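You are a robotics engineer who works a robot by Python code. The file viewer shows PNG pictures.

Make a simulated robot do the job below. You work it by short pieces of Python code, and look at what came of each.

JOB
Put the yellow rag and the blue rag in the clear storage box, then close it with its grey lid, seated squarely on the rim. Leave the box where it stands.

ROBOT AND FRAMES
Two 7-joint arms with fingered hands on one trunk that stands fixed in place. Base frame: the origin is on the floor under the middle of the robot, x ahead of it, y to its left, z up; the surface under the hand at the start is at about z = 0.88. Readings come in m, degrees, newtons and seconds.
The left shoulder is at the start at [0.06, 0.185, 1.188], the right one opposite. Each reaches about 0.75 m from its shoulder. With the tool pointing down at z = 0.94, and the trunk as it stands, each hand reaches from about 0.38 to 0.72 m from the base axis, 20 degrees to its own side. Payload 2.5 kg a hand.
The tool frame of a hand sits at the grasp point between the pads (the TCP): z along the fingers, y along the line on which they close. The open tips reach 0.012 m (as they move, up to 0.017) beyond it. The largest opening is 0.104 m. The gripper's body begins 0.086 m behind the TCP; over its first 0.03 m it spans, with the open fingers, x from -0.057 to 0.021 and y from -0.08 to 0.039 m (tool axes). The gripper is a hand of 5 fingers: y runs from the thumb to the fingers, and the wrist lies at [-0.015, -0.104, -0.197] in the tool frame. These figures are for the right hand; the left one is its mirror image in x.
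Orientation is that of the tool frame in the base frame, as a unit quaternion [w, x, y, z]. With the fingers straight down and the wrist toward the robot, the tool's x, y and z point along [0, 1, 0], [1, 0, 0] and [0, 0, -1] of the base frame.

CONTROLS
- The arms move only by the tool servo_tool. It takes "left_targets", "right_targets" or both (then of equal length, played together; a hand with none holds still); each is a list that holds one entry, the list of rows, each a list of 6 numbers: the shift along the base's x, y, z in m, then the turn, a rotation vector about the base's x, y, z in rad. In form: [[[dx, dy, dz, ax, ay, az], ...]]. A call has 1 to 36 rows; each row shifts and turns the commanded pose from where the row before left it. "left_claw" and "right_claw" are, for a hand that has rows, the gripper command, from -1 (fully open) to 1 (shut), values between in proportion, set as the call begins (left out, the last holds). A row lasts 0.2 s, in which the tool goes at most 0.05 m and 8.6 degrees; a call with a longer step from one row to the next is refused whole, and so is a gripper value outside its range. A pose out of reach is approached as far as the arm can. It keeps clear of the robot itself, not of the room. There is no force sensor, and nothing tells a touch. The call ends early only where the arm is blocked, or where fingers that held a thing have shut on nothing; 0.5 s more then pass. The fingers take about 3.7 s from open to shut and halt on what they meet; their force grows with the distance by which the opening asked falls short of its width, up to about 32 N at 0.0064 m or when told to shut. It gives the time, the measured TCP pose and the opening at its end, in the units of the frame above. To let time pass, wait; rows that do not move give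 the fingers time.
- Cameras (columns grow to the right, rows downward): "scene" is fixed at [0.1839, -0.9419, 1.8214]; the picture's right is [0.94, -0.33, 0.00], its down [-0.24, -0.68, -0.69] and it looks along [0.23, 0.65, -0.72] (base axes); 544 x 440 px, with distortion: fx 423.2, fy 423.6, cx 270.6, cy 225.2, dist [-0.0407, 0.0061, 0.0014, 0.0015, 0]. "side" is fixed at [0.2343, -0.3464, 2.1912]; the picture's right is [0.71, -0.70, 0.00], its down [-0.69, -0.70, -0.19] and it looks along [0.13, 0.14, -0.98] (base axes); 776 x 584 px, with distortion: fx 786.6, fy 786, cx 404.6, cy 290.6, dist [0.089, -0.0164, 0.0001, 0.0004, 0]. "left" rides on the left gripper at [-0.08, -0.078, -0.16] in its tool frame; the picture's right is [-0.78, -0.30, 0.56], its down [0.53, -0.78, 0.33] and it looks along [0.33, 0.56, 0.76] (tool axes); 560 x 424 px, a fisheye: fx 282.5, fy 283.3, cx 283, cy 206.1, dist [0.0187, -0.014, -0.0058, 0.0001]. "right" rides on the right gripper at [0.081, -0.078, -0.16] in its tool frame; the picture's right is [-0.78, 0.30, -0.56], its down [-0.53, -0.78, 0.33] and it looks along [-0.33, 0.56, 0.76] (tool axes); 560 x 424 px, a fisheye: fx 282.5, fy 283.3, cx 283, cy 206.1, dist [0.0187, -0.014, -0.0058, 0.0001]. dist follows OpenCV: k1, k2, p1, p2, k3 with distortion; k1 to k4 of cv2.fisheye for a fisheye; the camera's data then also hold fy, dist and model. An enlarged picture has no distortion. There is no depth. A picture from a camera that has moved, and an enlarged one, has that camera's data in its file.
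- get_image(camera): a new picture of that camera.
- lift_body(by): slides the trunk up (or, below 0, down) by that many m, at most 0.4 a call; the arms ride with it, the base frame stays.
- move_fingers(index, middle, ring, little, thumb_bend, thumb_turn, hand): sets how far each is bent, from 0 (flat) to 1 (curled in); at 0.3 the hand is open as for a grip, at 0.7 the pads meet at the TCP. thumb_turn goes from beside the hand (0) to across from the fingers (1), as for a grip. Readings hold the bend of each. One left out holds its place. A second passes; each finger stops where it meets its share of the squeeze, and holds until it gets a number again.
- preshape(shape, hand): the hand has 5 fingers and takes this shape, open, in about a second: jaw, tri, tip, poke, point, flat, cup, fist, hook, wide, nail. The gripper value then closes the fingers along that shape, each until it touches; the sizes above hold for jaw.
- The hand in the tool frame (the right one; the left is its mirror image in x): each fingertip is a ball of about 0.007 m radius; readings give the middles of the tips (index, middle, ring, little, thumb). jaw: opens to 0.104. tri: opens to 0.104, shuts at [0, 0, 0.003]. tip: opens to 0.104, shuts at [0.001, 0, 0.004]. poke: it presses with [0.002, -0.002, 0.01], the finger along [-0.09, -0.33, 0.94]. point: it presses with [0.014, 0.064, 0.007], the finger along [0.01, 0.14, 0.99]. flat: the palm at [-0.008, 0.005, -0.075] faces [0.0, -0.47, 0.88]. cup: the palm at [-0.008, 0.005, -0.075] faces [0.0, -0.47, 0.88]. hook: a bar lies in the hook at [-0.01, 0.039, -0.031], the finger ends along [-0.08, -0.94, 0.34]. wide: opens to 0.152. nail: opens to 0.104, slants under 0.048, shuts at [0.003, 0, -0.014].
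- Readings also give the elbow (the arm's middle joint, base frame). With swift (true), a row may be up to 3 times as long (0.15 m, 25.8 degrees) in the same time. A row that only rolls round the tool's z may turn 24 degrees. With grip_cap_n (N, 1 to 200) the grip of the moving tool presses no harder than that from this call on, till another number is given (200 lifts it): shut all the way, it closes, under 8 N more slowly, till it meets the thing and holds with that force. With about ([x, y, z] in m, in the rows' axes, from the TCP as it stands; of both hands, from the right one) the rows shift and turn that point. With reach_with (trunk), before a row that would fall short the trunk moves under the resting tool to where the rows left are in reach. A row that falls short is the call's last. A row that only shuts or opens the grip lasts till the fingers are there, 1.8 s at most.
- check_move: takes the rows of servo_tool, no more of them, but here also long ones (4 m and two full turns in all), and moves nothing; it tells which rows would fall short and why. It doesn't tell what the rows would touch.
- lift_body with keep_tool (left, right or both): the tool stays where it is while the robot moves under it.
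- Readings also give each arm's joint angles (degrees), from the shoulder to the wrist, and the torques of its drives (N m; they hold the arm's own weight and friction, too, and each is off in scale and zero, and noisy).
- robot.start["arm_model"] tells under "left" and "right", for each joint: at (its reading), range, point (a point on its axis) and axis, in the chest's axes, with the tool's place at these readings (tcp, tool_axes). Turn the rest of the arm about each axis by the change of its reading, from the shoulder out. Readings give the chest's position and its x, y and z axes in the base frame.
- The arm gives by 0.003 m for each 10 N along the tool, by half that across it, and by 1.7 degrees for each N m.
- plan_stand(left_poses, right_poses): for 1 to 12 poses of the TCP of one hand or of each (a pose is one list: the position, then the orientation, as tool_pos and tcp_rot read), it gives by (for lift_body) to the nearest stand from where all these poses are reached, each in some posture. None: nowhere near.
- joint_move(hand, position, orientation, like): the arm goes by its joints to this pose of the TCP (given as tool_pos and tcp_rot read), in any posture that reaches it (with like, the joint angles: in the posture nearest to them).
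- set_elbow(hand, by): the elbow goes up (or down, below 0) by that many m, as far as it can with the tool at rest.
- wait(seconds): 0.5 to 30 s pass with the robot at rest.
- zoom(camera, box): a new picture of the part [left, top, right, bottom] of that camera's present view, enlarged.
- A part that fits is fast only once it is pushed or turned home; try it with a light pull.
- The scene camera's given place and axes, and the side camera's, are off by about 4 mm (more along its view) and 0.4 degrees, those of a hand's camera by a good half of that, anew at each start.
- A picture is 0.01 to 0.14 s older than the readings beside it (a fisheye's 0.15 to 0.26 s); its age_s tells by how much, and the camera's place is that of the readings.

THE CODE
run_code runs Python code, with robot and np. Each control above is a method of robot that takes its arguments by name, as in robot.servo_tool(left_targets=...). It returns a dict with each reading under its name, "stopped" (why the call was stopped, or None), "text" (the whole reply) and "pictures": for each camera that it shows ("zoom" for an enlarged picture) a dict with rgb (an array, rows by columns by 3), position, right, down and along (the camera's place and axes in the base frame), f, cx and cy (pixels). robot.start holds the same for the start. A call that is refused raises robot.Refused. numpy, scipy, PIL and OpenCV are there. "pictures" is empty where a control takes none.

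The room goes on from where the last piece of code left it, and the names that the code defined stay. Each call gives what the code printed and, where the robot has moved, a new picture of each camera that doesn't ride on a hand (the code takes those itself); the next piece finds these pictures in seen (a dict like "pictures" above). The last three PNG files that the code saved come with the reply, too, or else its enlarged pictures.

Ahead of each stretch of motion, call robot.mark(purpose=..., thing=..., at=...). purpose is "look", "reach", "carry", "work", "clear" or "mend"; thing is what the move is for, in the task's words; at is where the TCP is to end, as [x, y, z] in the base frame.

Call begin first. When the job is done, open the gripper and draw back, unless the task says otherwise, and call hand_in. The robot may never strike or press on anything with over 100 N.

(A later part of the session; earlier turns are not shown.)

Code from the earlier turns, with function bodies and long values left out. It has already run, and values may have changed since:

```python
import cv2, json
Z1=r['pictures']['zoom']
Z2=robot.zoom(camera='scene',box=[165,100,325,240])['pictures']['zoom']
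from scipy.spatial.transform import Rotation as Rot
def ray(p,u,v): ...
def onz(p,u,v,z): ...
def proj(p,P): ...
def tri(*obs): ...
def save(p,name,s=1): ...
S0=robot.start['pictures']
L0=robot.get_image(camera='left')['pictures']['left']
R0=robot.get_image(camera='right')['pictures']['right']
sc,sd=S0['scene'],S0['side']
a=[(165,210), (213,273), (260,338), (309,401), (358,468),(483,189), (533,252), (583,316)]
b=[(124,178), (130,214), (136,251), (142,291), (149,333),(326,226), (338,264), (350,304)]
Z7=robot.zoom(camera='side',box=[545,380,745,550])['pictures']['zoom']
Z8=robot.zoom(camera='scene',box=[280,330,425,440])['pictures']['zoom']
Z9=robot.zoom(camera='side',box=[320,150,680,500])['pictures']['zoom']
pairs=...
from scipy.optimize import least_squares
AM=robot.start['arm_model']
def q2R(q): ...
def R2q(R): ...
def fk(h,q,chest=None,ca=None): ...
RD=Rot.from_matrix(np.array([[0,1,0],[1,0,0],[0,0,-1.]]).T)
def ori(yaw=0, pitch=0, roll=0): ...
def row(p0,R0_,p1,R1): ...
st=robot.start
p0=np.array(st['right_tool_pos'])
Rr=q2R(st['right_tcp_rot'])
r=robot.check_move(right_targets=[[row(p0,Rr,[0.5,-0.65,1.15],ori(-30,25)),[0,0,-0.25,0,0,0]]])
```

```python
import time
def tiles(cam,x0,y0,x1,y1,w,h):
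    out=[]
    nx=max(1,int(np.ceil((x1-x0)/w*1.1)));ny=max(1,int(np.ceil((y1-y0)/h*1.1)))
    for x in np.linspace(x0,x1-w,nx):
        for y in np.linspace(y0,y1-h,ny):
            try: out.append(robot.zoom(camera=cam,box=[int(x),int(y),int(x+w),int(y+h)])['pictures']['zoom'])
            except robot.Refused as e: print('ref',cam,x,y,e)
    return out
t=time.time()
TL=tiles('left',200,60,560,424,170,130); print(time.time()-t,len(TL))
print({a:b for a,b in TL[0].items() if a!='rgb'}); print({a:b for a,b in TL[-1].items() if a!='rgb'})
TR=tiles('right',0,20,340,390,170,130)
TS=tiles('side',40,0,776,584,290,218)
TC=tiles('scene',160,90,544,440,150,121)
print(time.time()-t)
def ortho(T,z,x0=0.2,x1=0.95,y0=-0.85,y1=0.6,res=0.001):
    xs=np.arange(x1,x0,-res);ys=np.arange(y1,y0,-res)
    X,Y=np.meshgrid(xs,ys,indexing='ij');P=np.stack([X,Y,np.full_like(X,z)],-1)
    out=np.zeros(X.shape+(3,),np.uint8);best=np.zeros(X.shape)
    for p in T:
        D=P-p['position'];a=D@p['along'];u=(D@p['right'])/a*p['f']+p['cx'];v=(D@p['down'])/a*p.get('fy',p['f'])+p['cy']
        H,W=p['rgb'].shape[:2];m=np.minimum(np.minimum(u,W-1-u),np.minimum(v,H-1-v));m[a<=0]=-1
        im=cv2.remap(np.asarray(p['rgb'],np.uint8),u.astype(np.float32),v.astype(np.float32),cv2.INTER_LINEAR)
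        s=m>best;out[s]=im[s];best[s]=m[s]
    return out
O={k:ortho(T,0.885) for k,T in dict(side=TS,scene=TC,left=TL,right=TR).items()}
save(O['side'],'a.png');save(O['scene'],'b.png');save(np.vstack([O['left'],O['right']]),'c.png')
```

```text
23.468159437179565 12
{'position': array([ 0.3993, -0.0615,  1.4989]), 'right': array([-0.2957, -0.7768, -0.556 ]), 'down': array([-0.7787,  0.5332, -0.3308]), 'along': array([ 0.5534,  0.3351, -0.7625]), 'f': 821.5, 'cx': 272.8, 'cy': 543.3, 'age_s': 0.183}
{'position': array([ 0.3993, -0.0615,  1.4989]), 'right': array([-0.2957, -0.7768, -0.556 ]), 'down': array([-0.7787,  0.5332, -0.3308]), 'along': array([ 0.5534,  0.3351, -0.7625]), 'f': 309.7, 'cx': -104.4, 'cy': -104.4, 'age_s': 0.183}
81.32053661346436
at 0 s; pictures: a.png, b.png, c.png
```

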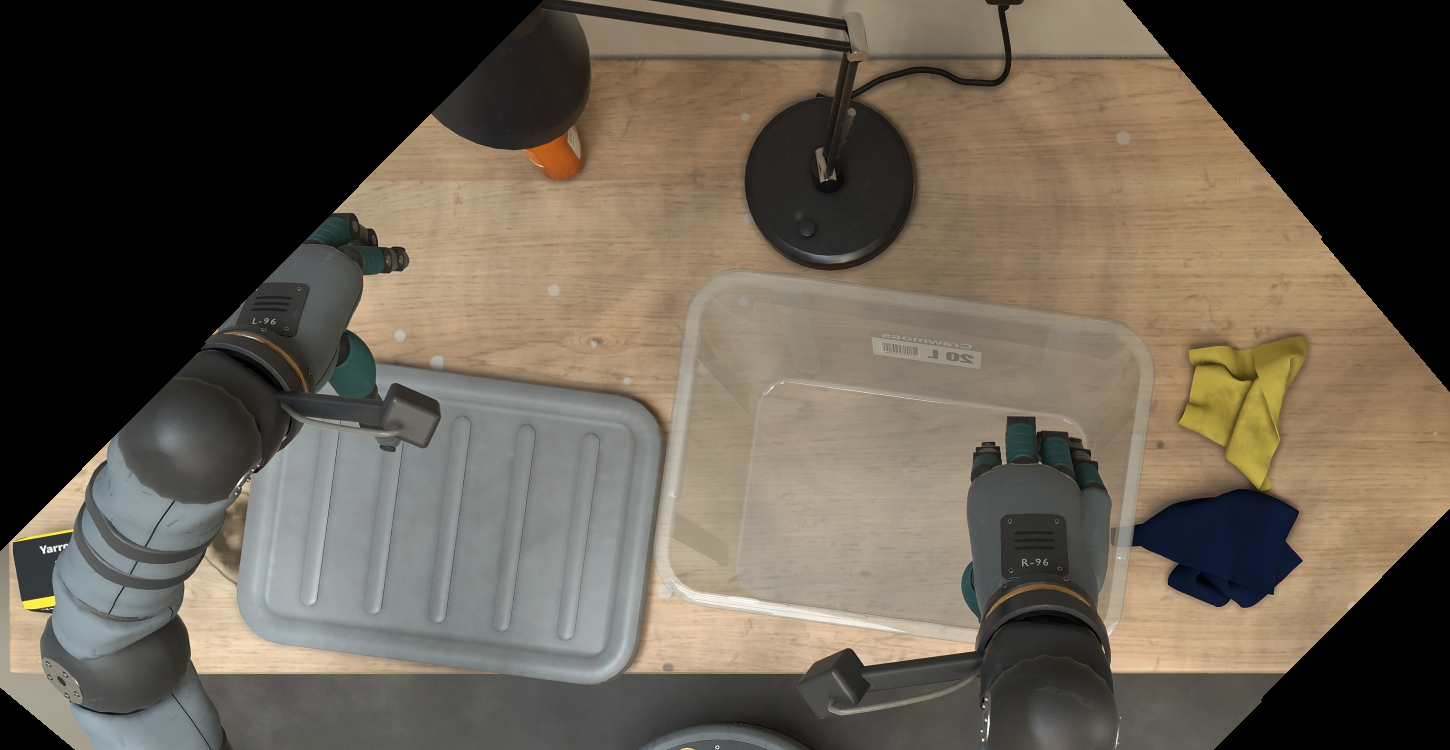

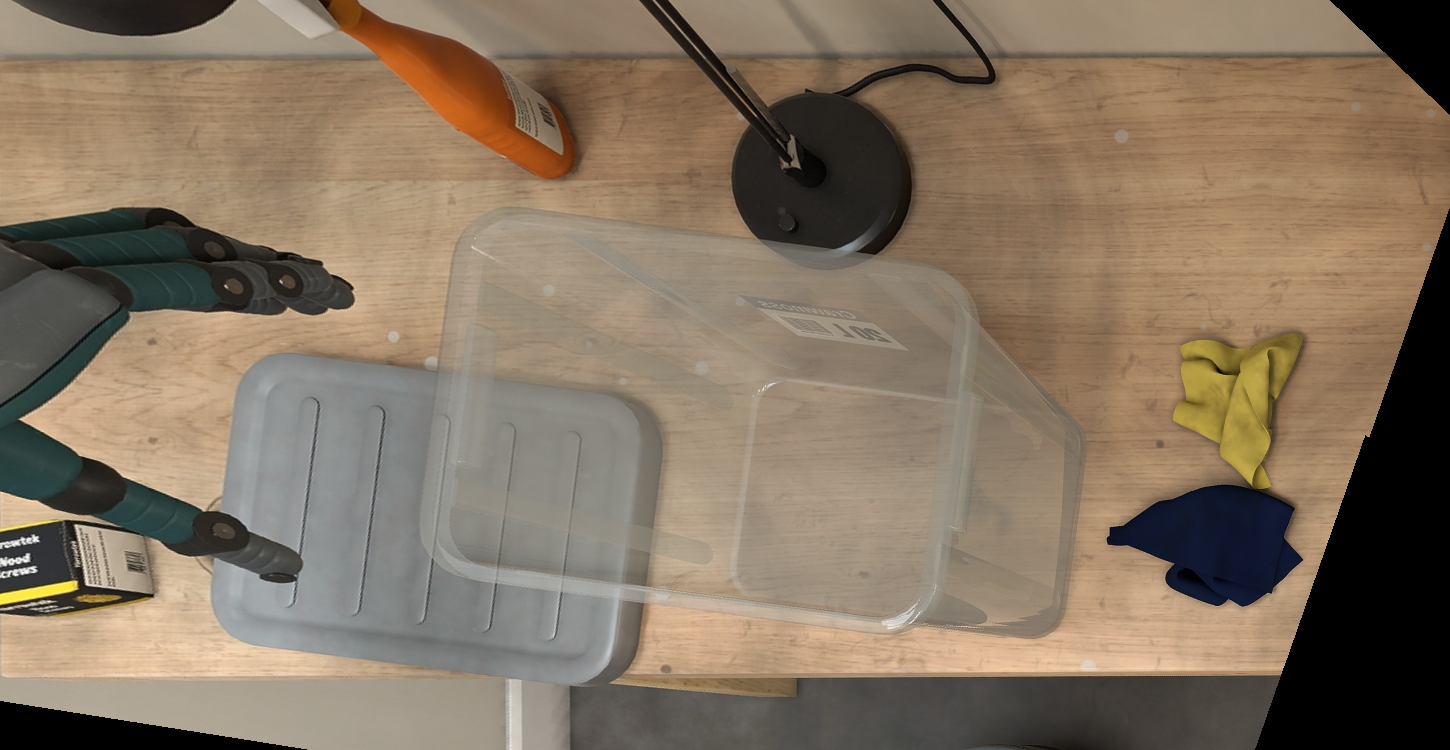

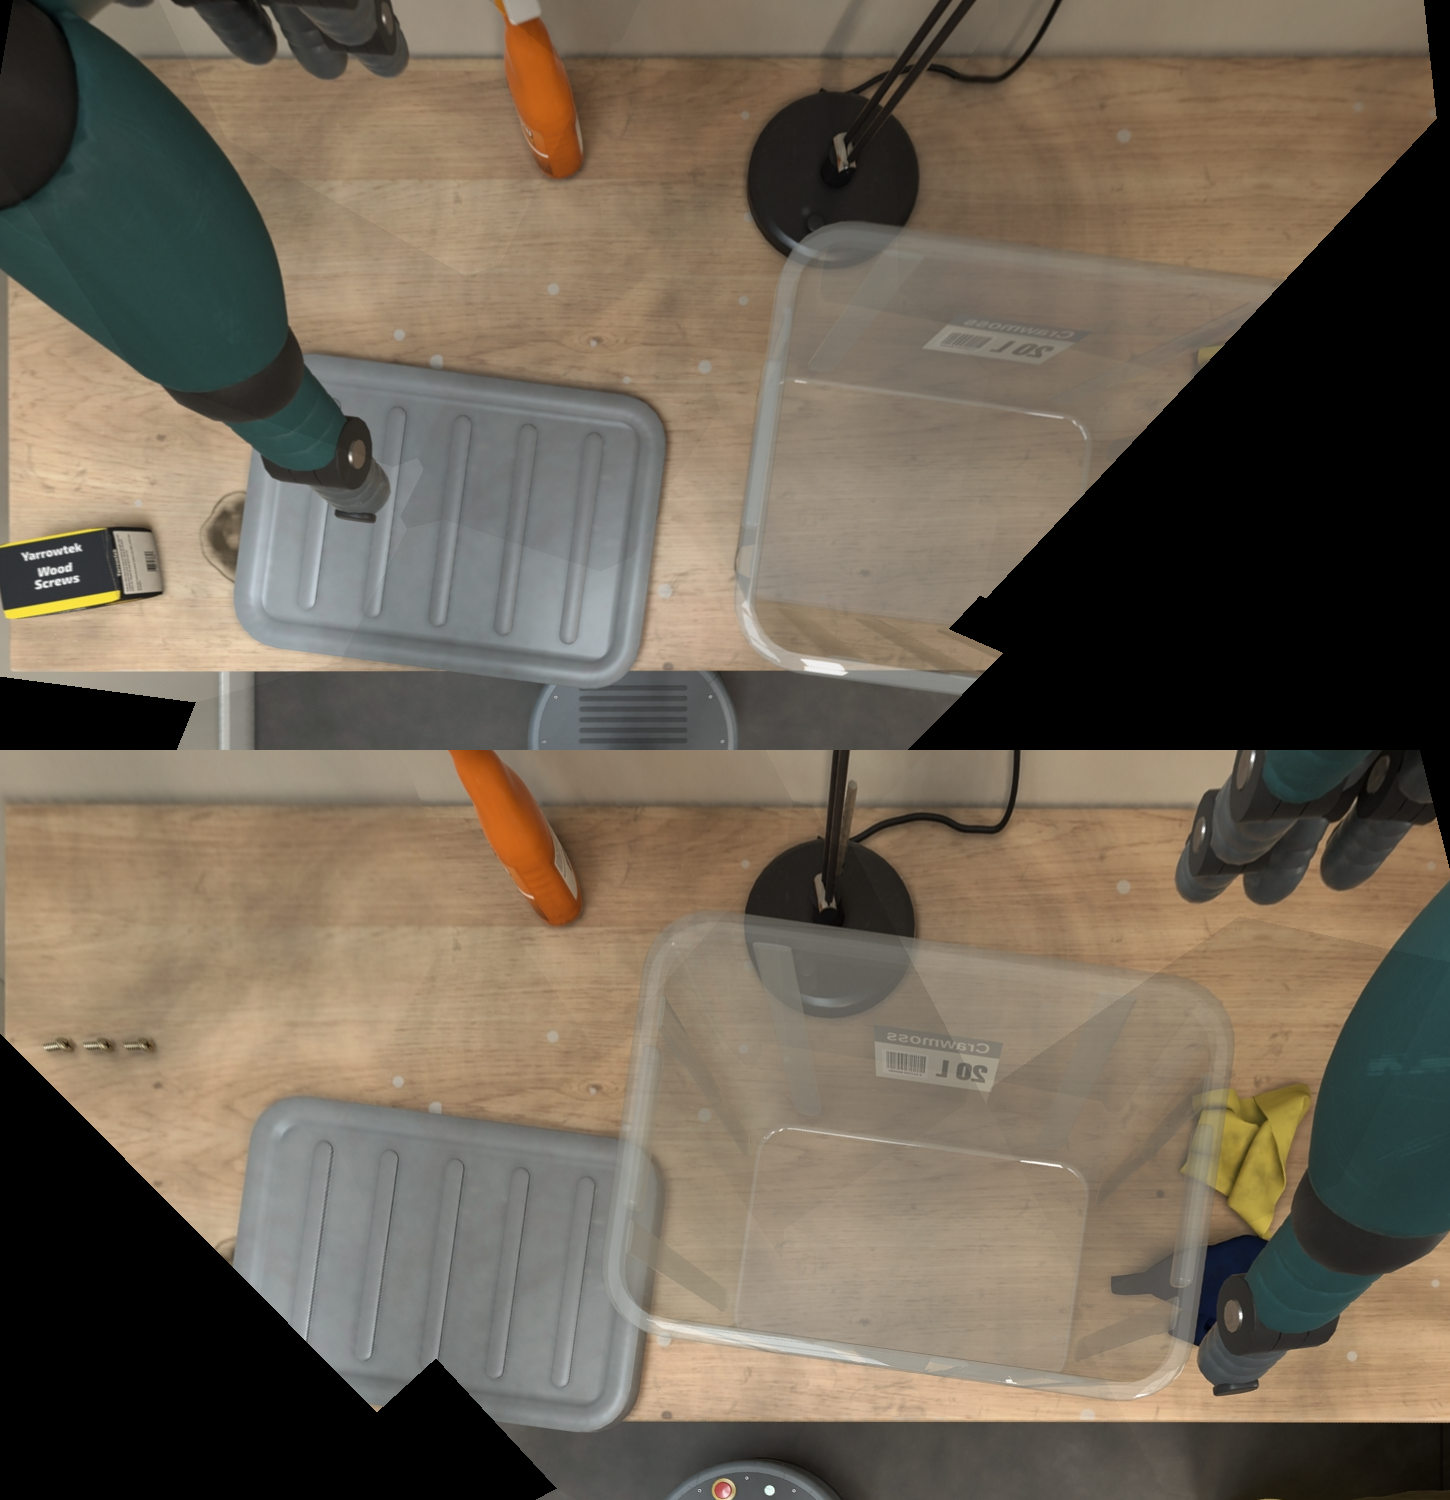

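```python
def hp(im):
    g=cv2.cvtColor(im,cv2.COLOR_RGB2GRAY).astype(np.float32); b=im[...,2].astype(np.float32)
    g=np.log(0.5*g+0.5*b+10)
    return cv2.GaussianBlur(g,(0,0),1.3)-cv2.GaussianBlur(g,(0,0),7)
def wood(im):
    im=cv2.GaussianBlur(im,(0,0),6).astype(float)
    return (im[...,0]>110)&(im[...,0]-im[...,2]>22)&(im[...,2]>70)&(im[...,0]-im[...,1]>10)
def match(A,B,x1=0.95,y1=0.6,res=0.001,w=22,s=12,step=22,thr=0.72):
    a,b=hp(A),hp(B);ma,mb=wood(A),wood(B);out=[]
    for i in range(w+s,A.shape[0]-w-s,step):
        for j in range(w+s,A.shape[1]-w-s,step):
            if not(ma[i-w-5:i+w+5,j-w-5:j+w+5].all() and mb[i-w-5:i+w+5,j-w-5:j+w+5].all()): continue
            c=cv2.matchTemplate(b[i-w-s:i+w+s+1,j-w-s:j+w+s+1],a[i-w:i+w+1,j-w:j+w+1],cv2.TM_CCOEFF_NORMED)
            k,l=np.unravel_index(c.argmax(),c.shape)
            if c[k,l]<thr or min(k,l)==0 or max(k,l)==2*s: continue
            cy=2*c[k,l]-c[k-1,l]-c[k+1,l];cx=2*c[k,l]-c[k,l-1]-c[k,l+1]
            if min(cx,cy)<0.025: continue
            dk=k-s+0.5*(c[k+1,l]-c[k-1,l])/cy;dl=l-s+0.5*(c[k,l+1]-c[k,l-1])/cx
            out.append([x1-i*res,y1-j*res,x1-(i+dk)*res,y1-(j+dl)*res])
    return np.array(out).reshape(-1,4)
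names=['side','scene','left','right']
CAM0={'side':TS[0],'scene':TC[0],'left':TL[0],'right':TR[0]}
MM=[]
for i in range(4):
    for j in range(i+1,4):
        m=match(O[names[i]],O[names[j]]);print(names[i],names[j],len(m),np.median(m[:,2:]-m[:,:2],0))
        MM.append((names[i],CAM0[names[i]],names[j],CAM0[names[j]],m,0.885))
def axes(p):
    A=np.array([p['right'],p['down'],p['along']]).T;return A
def corr(p,c):
    A=axes(p);q=dict(p);q['position']=np.array(p['position'])+A@c[:3]
    A2=A@Rot.from_rotvec(c[3:6]).as_matrix();q['right'],q['down'],q['along']=A2.T;return q
def remap_pts(p,c,xy,z0,z):
    q=corr(p,c);D=np.c_[xy,np.full(len(xy),z0)]-p['position'];D=(D@axes(p))@np.linalg.inv(axes(q))
    return (q['position']+D*((z-q['position'][2])/D[:,2:3]))[:,:2]
SIG={'side':np.r_[.003,.003,.005,[np.radians(.3)]*3],'scene':np.r_[.003,.003,.005,[np.radians(.3)]*3],'left':np.r_[.0017,.0017,.003,[np.radians(.2)]*3],'right':np.r_[.0017,.0017,.003,[np.radians(.2)]*3]}
def resid(x):
    C={n:x[6*i:6*i+6] for i,n in enumerate(names)};r=[]
    for a,pa,b,pb,m,z0 in MM:
        if len(m):
            e=((remap_pts(pa,C[a],m[:,:2],z0,x[24])-remap_pts(pb,C[b],m[:,2:],z0,x[24]))/0.0005).ravel()
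            r.append(np.sign(e)*np.sqrt(np.log1p(e*e)))
    r+= [C[n]/SIG[n] for n in names]
    return np.concatenate(r)
sol=least_squares(resid,np.r_[np.zeros(24),0.885],x_scale=0.001)
CC={n:sol.x[6*i:6*i+6] for i,n in enumerate(names)};ZT=sol.x[24]
print(CC,ZT,np.sqrt(np.diag(np.linalg.inv(sol.jac.T@sol.jac)))[24],np.median(abs(sol.fun))*.0005)
```

```text
side scene 190 [0.0012 0.0018]
side left 147 [0.0011 0.0003]
side right 161 [0.0024 0.0003]
scene left 167 [ 0.0011 -0.004 ]
scene right 272 [ 0.003  -0.0037]
left right 201 [0.0023 0.0005]
{'side': array([ 0.0012, -0.0001, -0.0013, -0.0001,  0.0001, -0.0013]), 'scene': array([-0.0016, -0.003 ,  0.0024, -0.004 ,  0.0033,  0.0015]), 'left': array([ 0.0002, -0.0019,  0.0001, -0.0023,  0.0008,  0.0006]), 'right': array([-0.0013,  0.0013, -0.0005,  0.0018,  0.0024, -0.0039])} 0.8848418753415354 0.00344714291084357 7.187785482179174e-05
at 0 s; pictures: none, as the robot has not moved
```

```python
T0={'side':TS,'scene':TC,'left':TL,'right':TR}
def ct(n,T): return [corr(p,CC[n]) for p in T]
def orthoR(T,c,yaw,z,hx=0.17,hy=0.24,res=0.0005):
    xs=np.arange(hx,-hx,-res);ys=np.arange(hy,-hy,-res)
    X,Y=np.meshgrid(xs,ys,indexing='ij');cs,sn=np.cos(np.radians(yaw)),np.sin(np.radians(yaw))
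    P=np.stack([c[0]+cs*X-sn*Y,c[1]+sn*X+cs*Y,np.full_like(X,z)],-1)
    out=np.zeros(X.shape+(3,),np.uint8);best=np.zeros(X.shape)
    for p in T:
        D=P-p['position'];a=D@p['along'];u=(D@p['right'])/a*p['f']+p['cx'];v=(D@p['down'])/a*p.get('fy',p['f'])+p['cy']
        H,W=p['rgb'].shape[:2];m=np.minimum(np.minimum(u,W-1-u),np.minimum(v,H-1-v));m[a<=0]=-1
        im=cv2.remap(np.asarray(p['rgb'],np.uint8),u.astype(np.float32),v.astype(np.float32),cv2.INTER_LINEAR)
        s=m>best;out[s]=im[s];best[s]=m[s]
    return out
ims={n:orthoR(ct(n,T0[n]),(0.445,-0.313),-7.4,1.12) for n in names}
save(np.vstack([ims['side'],ims['right']]),'a.png');save(np.vstack([ims['scene'],ims['left']]),'b.png')
```

```text
at 0 s; pictures: a.png, b.png
```

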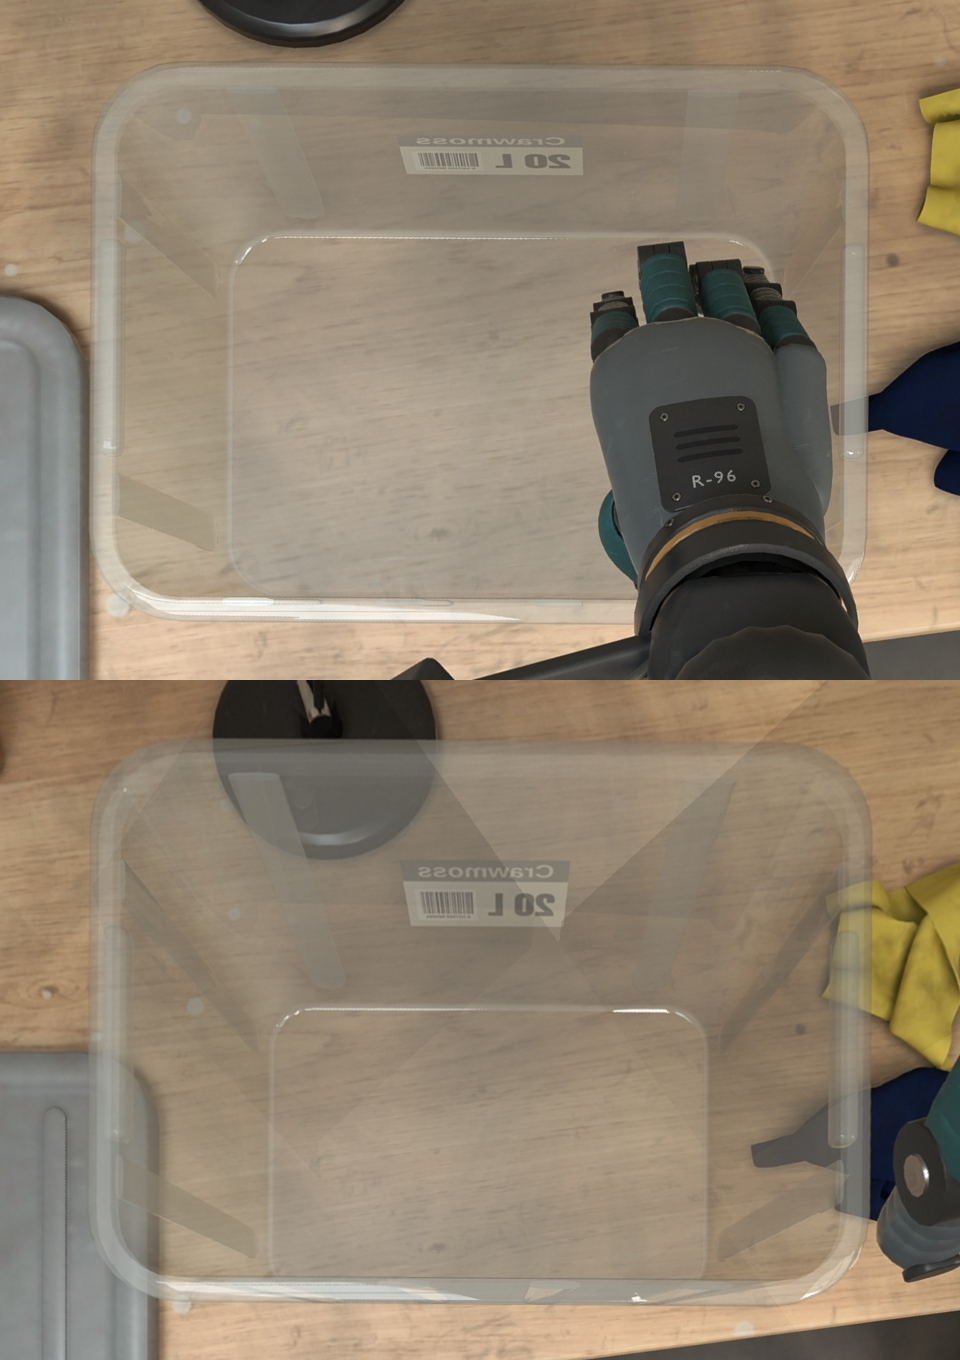

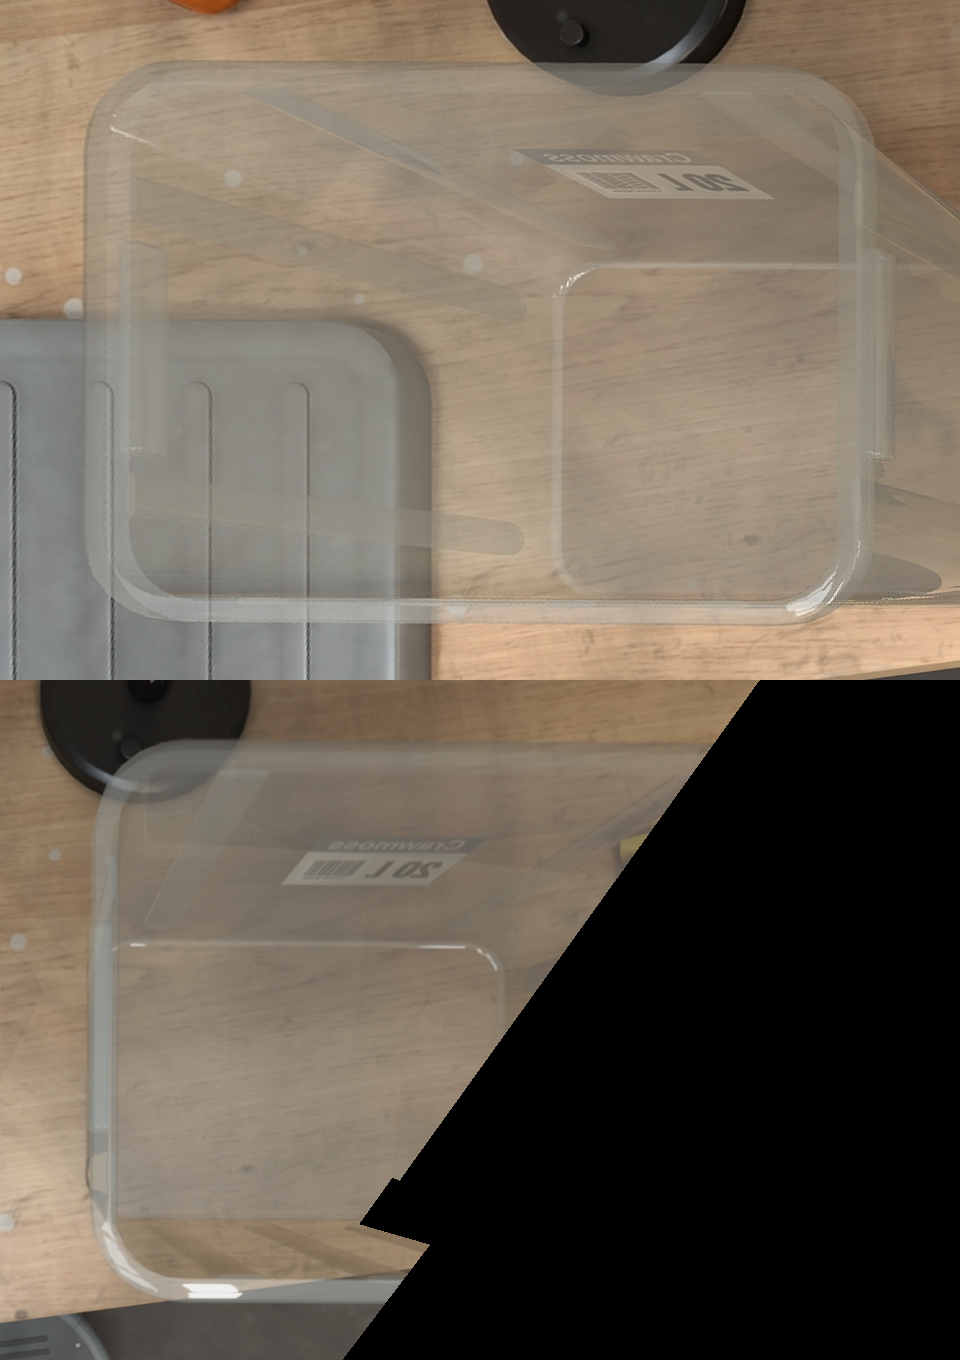

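```python
BOXC=np.array([0.4429,-0.3126]);BOXY=-7.8;ZR=1.123
ims={n:orthoR(ct(n,T0[n]),(0.425,0.143),-7.6,0.905) for n in names}
save(np.vstack([ims['side'],ims['right']]),'a.png');save(np.vstack([ims['scene'],ims['left']]),'b.png')
```

```text
at 0 s; pictures: a.png, b.png
```

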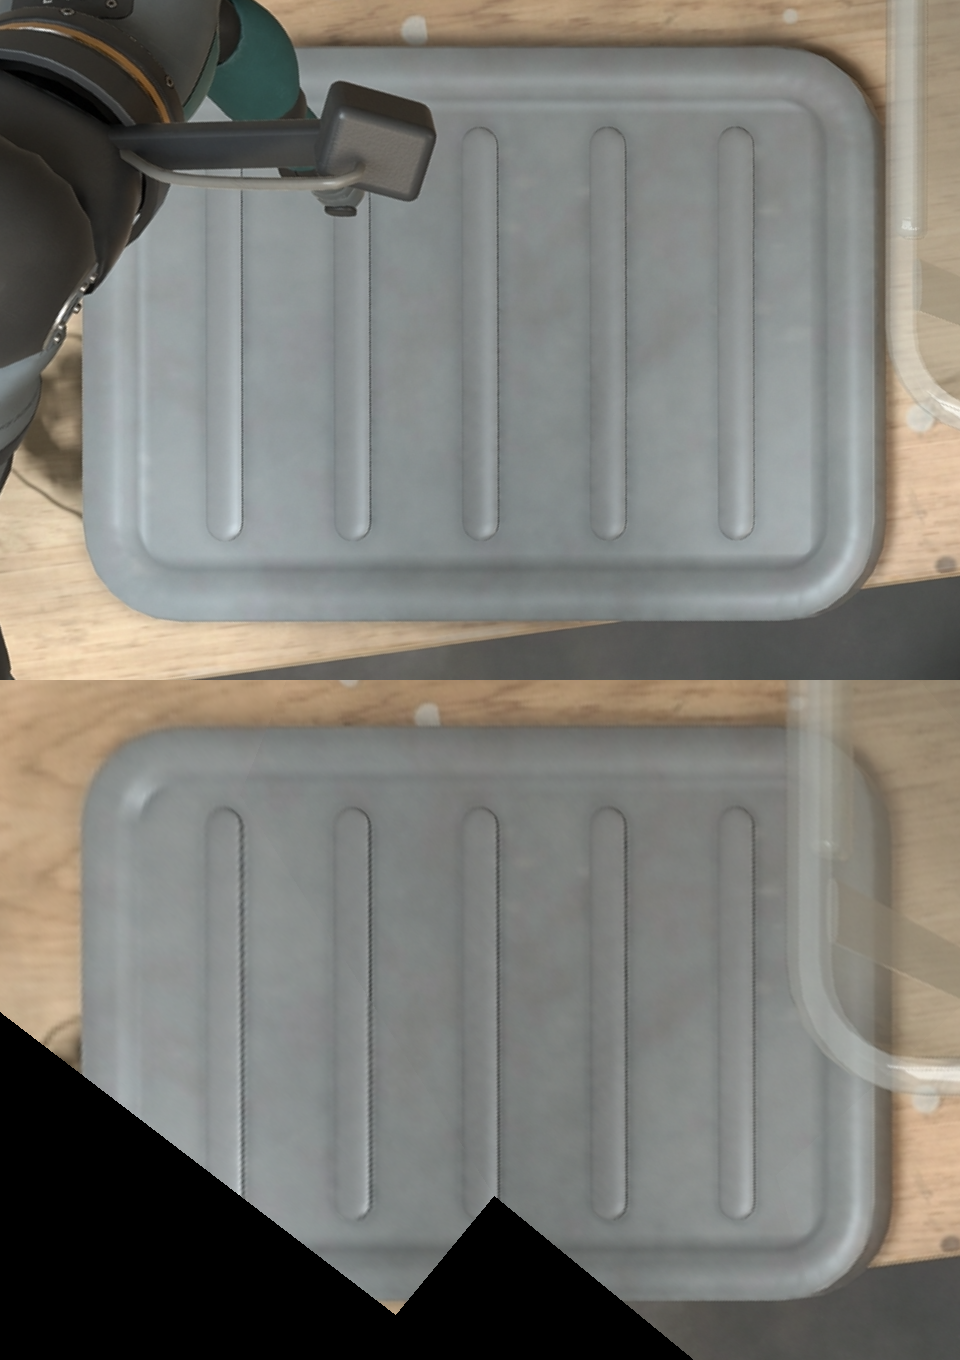

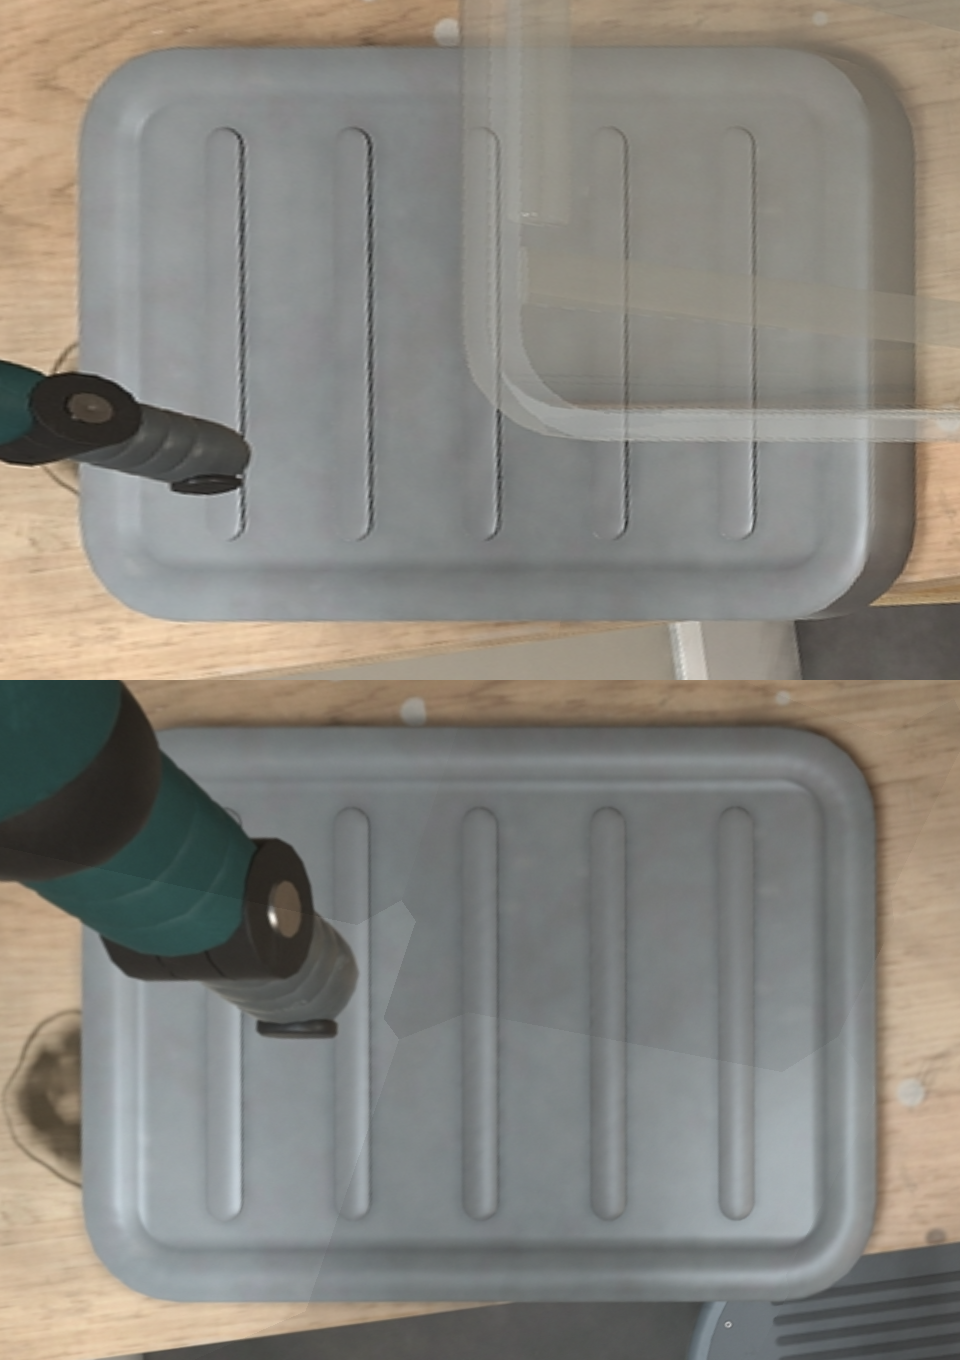

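```python
LIDC=np.array([0.428,0.1425]);LIDY=-7.6
def sd_box(P):
    P=np.atleast_2d(P);c,s=np.cos(np.radians(BOXY)),np.sin(np.radians(BOXY))
    d=P[:,:2]-BOXC;x=abs(c*d[:,0]+s*d[:,1]);y=abs(-s*d[:,0]+c*d[:,1]);z=P[:,2]
    def rr(hx,hy,r):
        a=x-hx+r;b=y-hy+r
        return np.hypot(np.maximum(a,0),np.maximum(b,0))+np.minimum(np.maximum(a,b),0)-r
    def ext(d2,dz): return np.hypot(np.maximum(d2,0),np.maximum(dz,0))+np.minimum(np.maximum(d2,dz),0)
    ins=0.009+np.clip((ZR-z)/0.238,0,1)*0.012
    return np.minimum(ext(rr(.139,.1945,.042),np.maximum(z-ZR,ZR-0.025-z)),ext(rr(.139-ins,.1945-ins,.032),z-ZR))
def seg(a,b,n=14): return np.linspace(a,b,n)
def handsph(h):
    s=[(.088,-.089,-.175,.026),(.05,-.085,-.17,.018),(-.015,-.066,-.146,.043),(-.015,-.104,-.197,.036)]
    for x in (0.004,-0.018,-0.04):
        for y,z in ((-0.03,-0.115),(0,-.098),(0.025,-.08)): s.append((x,y,z,0.019))
    s+=[(0,-.04,-.085,.021),(0,-.05,-.05,.013)]
    for x in (0.012,-.015,-.047): s+=[(x,.058,-.045,.011),(x*.9,.062,-.02,.010)]
    s=np.array(s)
    if h=='left': s[:,0]*=-1
    return s
def clear(h,q,chest):
    p,R,pts=fk(h,q,chest);S=handsph(h);W=S[:,:3]@R.T+p;d=sd_box(W)-S[:,3]
    return dict(up=sd_box(seg(pts[1],pts[3])).min()-.047,fore=(sd_box(seg(pts[3],pts[5]))-np.linspace(.045,.035,14)).min(),cam=d[:2].min(),hand=d[2:].min())
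def ik(h,p,R,chest,q0,elbow=None,w=0.02):
    rg=np.array(AM[h]['range']);Rm=R.as_matrix()
    def f(q):
        a,B,pts=fk(h,q,chest)
        r=[(a-p)*10,Rot.from_matrix(B@Rm.T).as_rotvec()*2,(q-q0)*1e-5]
        if elbow is not None: r.append((pts[3]-elbow)*w)
        return np.concatenate(r)
    s=least_squares(f,np.clip(q0,rg[:,0]+1.01,rg[:,1]-1.01),bounds=(rg[:,0]+1,rg[:,1]-1),max_nfev=60)
    return s.x,np.linalg.norm(s.fun[:6])/10
def chestz(z): c=np.array(robot.start['chest position']);c[2]=z;return c
WR={'right':np.array([-.015,-.105,-.197]),'left':np.array([.015,-.105,-.197])}
def swivel(h,p,R,cz,angs):
    S=np.array([.0602,-.1843 if h=='right' else .1857,cz]);W=np.array(p)+R.apply(WR[h]);d=np.linalg.norm(W-S)
    if d>.5245: return d,None
    u=(W-S)/d;a=(d*d+.2707**2-.2558**2)/(2*d);r=np.sqrt(.2707**2-a*a)
    up=np.array([0,0,1.])-u*u[2];up/=np.linalg.norm(up);out=np.cross(u,up)*(1 if h=='right' else -1)
    res=[]
    for g in np.radians(angs):
        E=S+a*u+r*(np.cos(g)*out+np.sin(g)*up)
        res.append((E,min(sd_box(seg(S,E)).min()-.047,(sd_box(seg(E,W))-np.linspace(.045,.035,14)).min())))
    return d,res
for p in ([0.50,-0.645,0.9],[0.52,-0.635,0.9],[0.535,-0.62,0.9]):
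  for pitch in (20,30,40):
    for yaw in (-10,-18,-26):
        R=ori(yaw,pitch);d,res=swivel('right',p,R,1.06,[-60,-30,0,30,60,90])
        S=handsph('right');dd=sd_box(R.apply(S[:,:3])+p)-S[:,3]
        print(p,pitch,yaw,round(d,3),None if res is None else np.round([c for e,c in res],3),'cam',dd[:2].min().round(3),'hand',dd[2:].min().round(3))
```

```text
[0.5, -0.645, 0.9] 20 -10 0.524 [0.027 0.033 0.034 0.029 0.021 0.013] cam 0.021 hand 0.108
[0.5, -0.645, 0.9] 20 -18 0.506 [ 0.03   0.041  0.045  0.033  0.015 -0.005] cam 0.003 hand 0.087
[0.5, -0.645, 0.9] 20 -26 0.492 [ 0.02   0.033  0.036  0.025  0.005 -0.019] cam -0.014 hand 0.066
[0.5, -0.645, 0.9] 30 -10 0.51 [0.053 0.065 0.068 0.063 0.044 0.022] cam 0.022 hand 0.11
[0.5, -0.645, 0.9] 30 -18 0.49 [0.047 0.059 0.063 0.058 0.035 0.007] cam 0.0 hand 0.087
[0.5, -0.645, 0.9] 30 -26 0.473 [ 0.032  0.044  0.046  0.042  0.022 -0.008] cam -0.019 hand 0.061
[0.5, -0.645, 0.9] 40 -10 0.503 [0.068 0.08  0.083 0.078 0.064 0.037] cam 0.023 hand 0.11
[0.5, -0.645, 0.9] 40 -18 0.481 [0.058 0.069 0.073 0.069 0.054 0.021] cam -0.001 hand 0.086
[0.5, -0.645, 0.9] 40 -26 0.463 [0.04  0.049 0.052 0.049 0.037 0.006] cam -0.023 hand 0.057
[0.52, -0.635, 0.9] 20 -10 0.526 None cam 0.008 hand 0.096
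[0.52, -0.635, 0.9] 20 -18 0.509 [ 0.012  0.023  0.026  0.017 -0.001 -0.021] cam -0.01 hand 0.075
[0.52, -0.635, 0.9] 20 -26 0.496 [ 0.003  0.016  0.019  0.009 -0.011 -0.035] cam -0.026 hand 0.054
[0.52, -0.635, 0.9] 30 -10 0.512 [0.036 0.047 0.05  0.045 0.029 0.009] cam 0.009 hand 0.097
[0.52, -0.635, 0.9] 30 -18 0.493 [ 0.029  0.042  0.045  0.04   0.02  -0.008] cam -0.012 hand 0.074
[0.52, -0.635, 0.9] 30 -26 0.477 [ 0.014  0.026  0.03   0.025  0.007 -0.023] cam -0.032 hand 0.048
[0.52, -0.635, 0.9] 40 -10 0.504 [0.05  0.062 0.066 0.061 0.047 0.025] cam 0.01 hand 0.098
[0.52, -0.635, 0.9] 40 -18 0.483 [0.04  0.052 0.055 0.051 0.037 0.008] cam -0.014 hand 0.073
[0.52, -0.635, 0.9] 40 -26 0.465 [ 0.021  0.032  0.035  0.032  0.019 -0.007] cam -0.035 hand 0.044
[0.535, -0.62, 0.9] 20 -10 0.523 [-0.001  0.005  0.007  0.004 -0.004 -0.013] cam -0.008 hand 0.08
[0.535, -0.62, 0.9] 20 -18 0.506 [-0.002  0.009  0.013  0.005 -0.015 -0.035] cam -0.027 hand 0.06
[0.535, -0.62, 0.9] 20 -26 0.493 [-0.013  0.     0.004 -0.003 -0.026 -0.044] cam -0.043 hand 0.037
[0.535, -0.62, 0.9] 30 -10 0.508 [ 0.023  0.034  0.038  0.033  0.017 -0.004] cam -0.008 hand 0.08
[0.535, -0.62, 0.9] 30 -18 0.489 [ 0.014  0.026  0.03   0.025  0.006 -0.021] cam -0.029 hand 0.057
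[0.535, -0.62, 0.9] 30 -26 0.474 [-0.002  0.01   0.014  0.009 -0.007 -0.033] cam -0.049 hand 0.031
[0.535, -0.62, 0.9] 40 -10 0.5 [0.036 0.048 0.052 0.048 0.033 0.01 ] cam -0.007 hand 0.081
[0.535, -0.62, 0.9] 40 -18 0.479 [ 0.024  0.035  0.039  0.035  0.021 -0.005] cam -0.031 hand 0.056
[0.535, -0.62, 0.9] 40 -26 0.463 [ 0.004  0.014  0.018  0.014  0.002 -0.023] cam -0.052 hand 0.027
at 0 s; pictures: none, as the robot has not moved
```

```python
RY=ori(-14.5,27);PY=np.array([0.51,-0.652,0.9])
print(swivel('right',PY,RY,1.068,[-30,0,30,60,90]))
PRE=np.array([0.46,-0.67,1.20]);RPRE=ori(-14.5,27)
q0=np.array(st['right_joint angles'])
d,res=swivel('right',PRE,RPRE,1.1877,[0,30,50,70]);print(d)
for E,c in res:
    q,e=ik('right',PRE,RPRE,chestz(1.1877),np.array([110,60,-60,45,70,-60,0.]),E,w=1)
    print('q',q.round(0),e,E)
    for t in np.linspace(0,1,6):
        qq=q0+(q-q0)*t;p,R,pts=fk('right',qq);print('   ',p,pts[3],R[:,2],round(min(clear('right',qq,chestz(1.1877)).values()),3))
print(robot.plan_stand(right_poses=[list(map(float,PY))+R2q(RY)])['text'])
```

```text
(np.float64(0.5141570418735326), [(array([ 0.1557, -0.4328,  1.0191]), np.float64(0.04703522612299175)), (array([ 0.1504, -0.4387,  1.0473]), np.float64(0.050138228550063314)), (array([ 0.158 , -0.4366,  1.0756]), np.float64(0.04421095010247115)), (array([ 0.1765, -0.4271,  1.0962]), np.float64(0.027125140905345888)), (array([ 0.2009, -0.4127,  1.1038]), np.float64(0.00885320594493351))])
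0.5234856830731954
q [ 136.   68. -131.   21.  135.  -56.  -47.] 7.464568596359841e-05 [ 0.1474 -0.4302  1.2598]
    [ 0.3299 -0.3771  1.4072] [ 0.077  -0.3517  1.3998] [ 0.0013  0.0005 -1.    ] 0.219
    [ 0.2547 -0.5463  1.3571] [ 0.007  -0.4048  1.3355] [ 0.2953  0.1926 -0.9358] 0.219
    [ 0.2437 -0.6402  1.2251] [-0.0004 -0.4402  1.2523] [ 0.4509  0.3307 -0.8291] 0.217
    [ 0.3167 -0.6548  1.1142] [ 0.0476 -0.4546  1.1983] [ 0.4632  0.3899 -0.7959] 0.159
    [ 0.4128 -0.6449  1.0989] [ 0.1125 -0.4495  1.2025] [ 0.4257  0.2693 -0.8639] 0.129
    [ 0.46 -0.67  1.2 ] [ 0.1485 -0.4299  1.2598] [ 0.4397 -0.1139 -0.8909] 0.144
q [ 139.   67. -146.   20.  149.  -55.  -49.] 7.8798103207159e-05 [ 0.1492 -0.4252  1.2733]
    [ 0.3299 -0.3771  1.4072] [ 0.077  -0.3517  1.3998] [ 0.0013  0.0005 -1.    ] 0.219
    [ 0.2551 -0.547   1.349 ] [ 0.0063 -0.4063  1.3329] [ 0.2929  0.2255 -0.9292] 0.219
    [ 0.2499 -0.6354  1.2094] [ 0.0014 -0.4418  1.2471] [ 0.4499  0.3844 -0.8061] 0.203
    [ 0.3282 -0.6423  1.0977] [ 0.0529 -0.4549  1.1941] [ 0.4559  0.4469 -0.7697] 0.146
    [ 0.4227 -0.6329  1.0876] [ 0.1183 -0.4483  1.203 ] [ 0.4165  0.3091 -0.855 ] 0.119
    [ 0.46 -0.67  1.2 ] [ 0.1492 -0.4279  1.2654] [ 0.4393 -0.1136 -0.8912] 0.147
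q [ 138.   66. -146.   19.  150.  -55.  -49.] 0.0003491415501695939 [ 0.154  -0.4207  1.2805]
    [ 0.3299 -0.3771  1.4072] [ 0.077  -0.3517  1.3998] [ 0.0013  0.0005 -1.    ] 0.219
    [ 0.2554 -0.547   1.3486] [ 0.0068 -0.4065  1.3328] [ 0.2925  0.2288 -0.9285] 0.219
    [ 0.2501 -0.6353  1.2087] [ 0.0022 -0.442   1.247 ] [ 0.4497  0.3886 -0.8043] 0.203
    [ 0.3281 -0.6422  1.0967] [ 0.054  -0.4549  1.194 ] [ 0.4556  0.4505 -0.7678] 0.146
    [ 0.4223 -0.6331  1.0865] [ 0.1197 -0.448   1.2029] [ 0.4156  0.312  -0.8544] 0.12
    [ 0.4601 -0.6702  1.2001] [ 0.1512 -0.4272  1.2653] [ 0.4388 -0.1129 -0.8915] 0.146
q [120.  60.  -7.   3.  29. -65. -54.] 0.001414171932214571 [ 0.161  -0.4158  1.2852]
    [ 0.3299 -0.3771  1.4072] [ 0.077  -0.3517  1.3998] [ 0.0013  0.0005 -1.    ] 0.219
    [ 0.2399 -0.561   1.4088] [ 0.0131 -0.4045  1.338 ] [ 0.403   0.0026 -0.9152] 0.219
    [ 0.1928 -0.6907  1.3006] [ 0.0075 -0.4396  1.2609] [ 0.565   0.0127 -0.8251] 0.219
    [ 0.2472 -0.736   1.1755] [ 0.0543 -0.454   1.2103] [ 0.5749  0.0767 -0.8146] 0.198
    [ 0.3633 -0.7144  1.1316] [ 0.1218 -0.4466  1.2141] [ 0.5032  0.0863 -0.8599] 0.139
    [ 0.4604 -0.6708  1.2003] [ 0.1677 -0.4179  1.2724] [ 0.4376 -0.1096 -0.8925] 0.143
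by: None
at 0 s; pictures: scene, side
```

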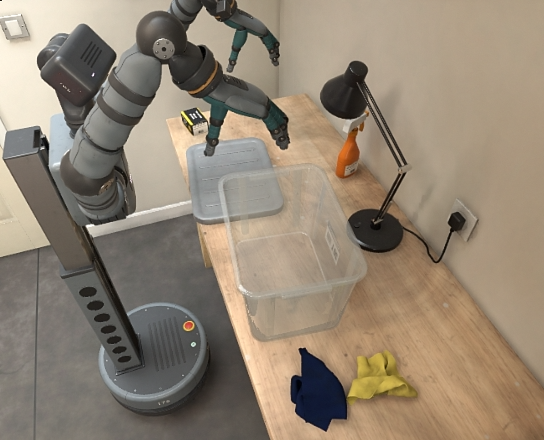

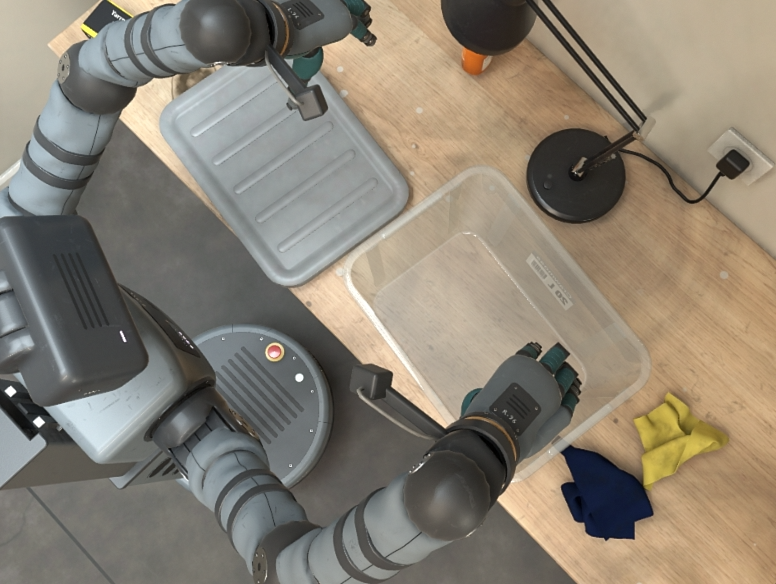

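```python
for p,yaw,pitch in [([.51,-.652,.9],-14.5,27),([.51,-.652,.92],-14.5,27),([.51,-.652,.91],-15,35),([.50,-.65,.91],-15,30),([.50,-.65,.91],-17,40),([.48,-.65,.91],-17,35),([.405,-.635,.9],-5,10),([.405,-.635,.9],-12,10)]:
    R=ori(yaw,pitch);W=np.array(p)+R.apply(WR['right'])
    print(p,yaw,pitch,round(np.hypot(W[0]-.0602,W[1]+.1843),3),robot.plan_stand(right_poses=[list(p)+R2q(R)])['text'])
    print('    ',robot.check_move(right_targets=[[row(p0,Rr,np.array(p)+[0,0,.15],R)]])['text'].split('\n')[0])
```

```text
[0.51, -0.652, 0.9] -14.5 27 0.513 by: None
     every row is in reach
[0.51, -0.652, 0.92] -14.5 27 0.513 by: None
     every row is in reach
[0.51, -0.652, 0.91] -15 35 0.5 by: -0.2
     every row is in reach
[0.5, -0.65, 0.91] -15 30 0.5 by: None
     every row is in reach
[0.5, -0.65, 0.91] -17 40 0.482 by: -0.2
     every row is in reach
[0.48, -0.65, 0.91] -17 35 0.478 by: -0.2
     every row is in reach
[0.405, -0.635, 0.9] -5 10 0.498 by: -0.1
     every row is in reach
[0.405, -0.635, 0.9] -12 10 0.483 by: -0.1
     every row is in reach
at 0 s; pictures: scene, side
```

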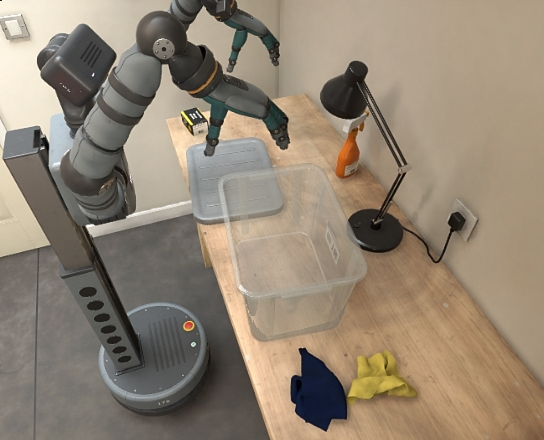

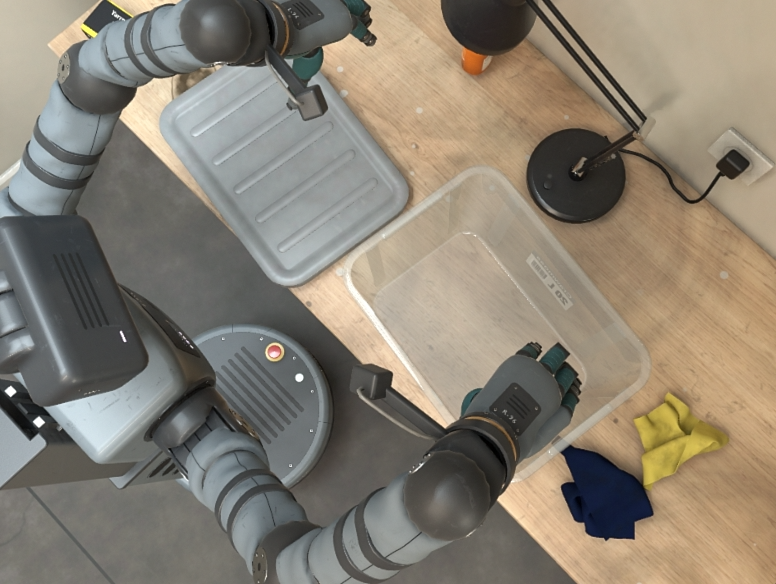

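```python
PRE=np.array([0.47,-0.662,1.12]);RPRE=ori(-14.5,28)
d,res=swivel('right',PRE,RPRE,1.1877,[-20,0,20]);print(d)
QP=[]
for E,c in res:
    q,e=ik('right',PRE,RPRE,chestz(1.1877),np.array([110,60,-90,45,90,-60,-40.]),E,w=1);QP.append(q)
    print('q',q.round(0),e,E,clear('right',q,chestz(1.048)))
    for t in np.linspace(0,1,9):
        qq=q0+(q-q0)*t;p,R,pts=fk('right',qq);u=(PRE-p0)/np.linalg.norm(PRE-p0)
        print('   ',p,pts[3],round(min(clear('right',qq,chestz(1.1877)).values()),3),np.linalg.norm(np.cross(p-p0,u)).round(3))
print(clear('left',st['left_joint angles'],chestz(1.048)))
```

```text
0.5034305577071817
q [ 84.  82. -63.  43. 108. -47. -38.] 1.4063621475174844e-05 [ 0.1139 -0.4496  1.1909] {'up': np.float64(0.1289475029704908), 'fore': np.float64(0.07236446126100578), 'cam': np.float64(0.016118406414813432), 'hand': np.float64(0.10586912172261981)}
    [ 0.3299 -0.3771  1.4072] [ 0.077  -0.3517  1.3998] 0.219 0.003
    [ 0.3098 -0.4623  1.3982] [ 0.0445 -0.3792  1.3749] 0.219 0.069
    [ 0.291  -0.5399  1.3676] [ 0.0221 -0.4032  1.3423] 0.219 0.122
    [ 0.2822 -0.6034  1.319 ] [ 0.0115 -0.4231  1.3055] 0.219 0.155
    [ 0.2895 -0.6488  1.2606] [ 0.0135 -0.4384  1.2686] 0.219 0.163
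    [ 0.3151 -0.6749  1.2025] [ 0.0272 -0.4487  1.2356] 0.193 0.147
    [ 0.3572 -0.6833  1.1548] [ 0.0507 -0.454   1.21  ] 0.171 0.111
    [ 0.4109 -0.6775  1.1256] [ 0.081  -0.4542  1.1947] 0.126 0.06
    [ 0.47  -0.662  1.12 ] [ 0.1144 -0.4496  1.1911] 0.091 0.0
q [ 135.   81. -132.   43.  131.  -40.  -43.] 1.204028061115058e-05 [ 0.1084 -0.449   1.2171] {'up': np.float64(0.12939079271482595), 'fore': np.float64(0.07293746130953907), 'cam': np.float64(0.01611956744728116), 'hand': np.float64(0.10587062559284899)}
    [ 0.3299 -0.3771  1.4072] [ 0.077  -0.3517  1.3998] 0.219 0.003
    [ 0.2867 -0.4825  1.3945] [ 0.0256 -0.3815  1.3699] 0.219 0.096
    [ 0.2509 -0.5717  1.3431] [-0.0075 -0.4073  1.3254] 0.219 0.165
    [ 0.2413 -0.6331  1.2651] [-0.0186 -0.428   1.2756] 0.219 0.195
    [ 0.2648 -0.6635  1.1829] [-0.0083 -0.4427  1.2306] 0.198 0.186
    [ 0.3146 -0.6683  1.1178] [ 0.0183 -0.4516  1.199 ] 0.165 0.149
    [ 0.3756 -0.66    1.0834] [ 0.0528 -0.455   1.1861] 0.13 0.101
    [ 0.4319 -0.6537  1.0843] [ 0.0859 -0.4538  1.1931] 0.094 0.052
    [ 0.47  -0.662  1.12 ] [ 0.1089 -0.449   1.2171] 0.091 0.0
q [ 143.   80. -146.   42.  139.  -39.  -46.] 0.00032261599281958864 [ 0.1112 -0.4443  1.2432] {'up': np.float64(0.12788778871883838), 'fore': np.float64(0.07237579595604926), 'cam': np.float64(0.016355029156130647), 'hand': np.float64(0.10614129817352377)}
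    [ 0.3299 -0.3771  1.4072] [ 0.077  -0.3517  1.3998] 0.219 0.003
    [ 0.2836 -0.4858  1.3919] [ 0.0228 -0.3827  1.3681] 0.219 0.1
    [ 0.2473 -0.5756  1.3344] [-0.0109 -0.4092  1.3205] 0.219 0.168
    [ 0.2415 -0.6341  1.2499] [-0.0202 -0.4301  1.2679] 0.219 0.194
    [ 0.2717 -0.6587  1.1641] [-0.0065 -0.4445  1.222 ] 0.186 0.179
    [ 0.3274 -0.6573  1.1001] [ 0.0235 -0.4525  1.1921] 0.152 0.14
    [ 0.3902 -0.646   1.0704] [ 0.0599 -0.455   1.1836] 0.116 0.095
    [ 0.4426 -0.6431  1.0776] [ 0.0918 -0.4531  1.1963] 0.086 0.053
    [ 0.4702 -0.6621  1.1201] [ 0.1097 -0.4478  1.2256] 0.092 0.0
{'up': np.float64(0.27624179535403837), 'fore': np.float64(0.25024969128966057), 'cam': np.float64(0.23028953863274546), 'hand': np.float64(0.16066247108405562)}
at 0 s; pictures: none, as the robot has not moved
```

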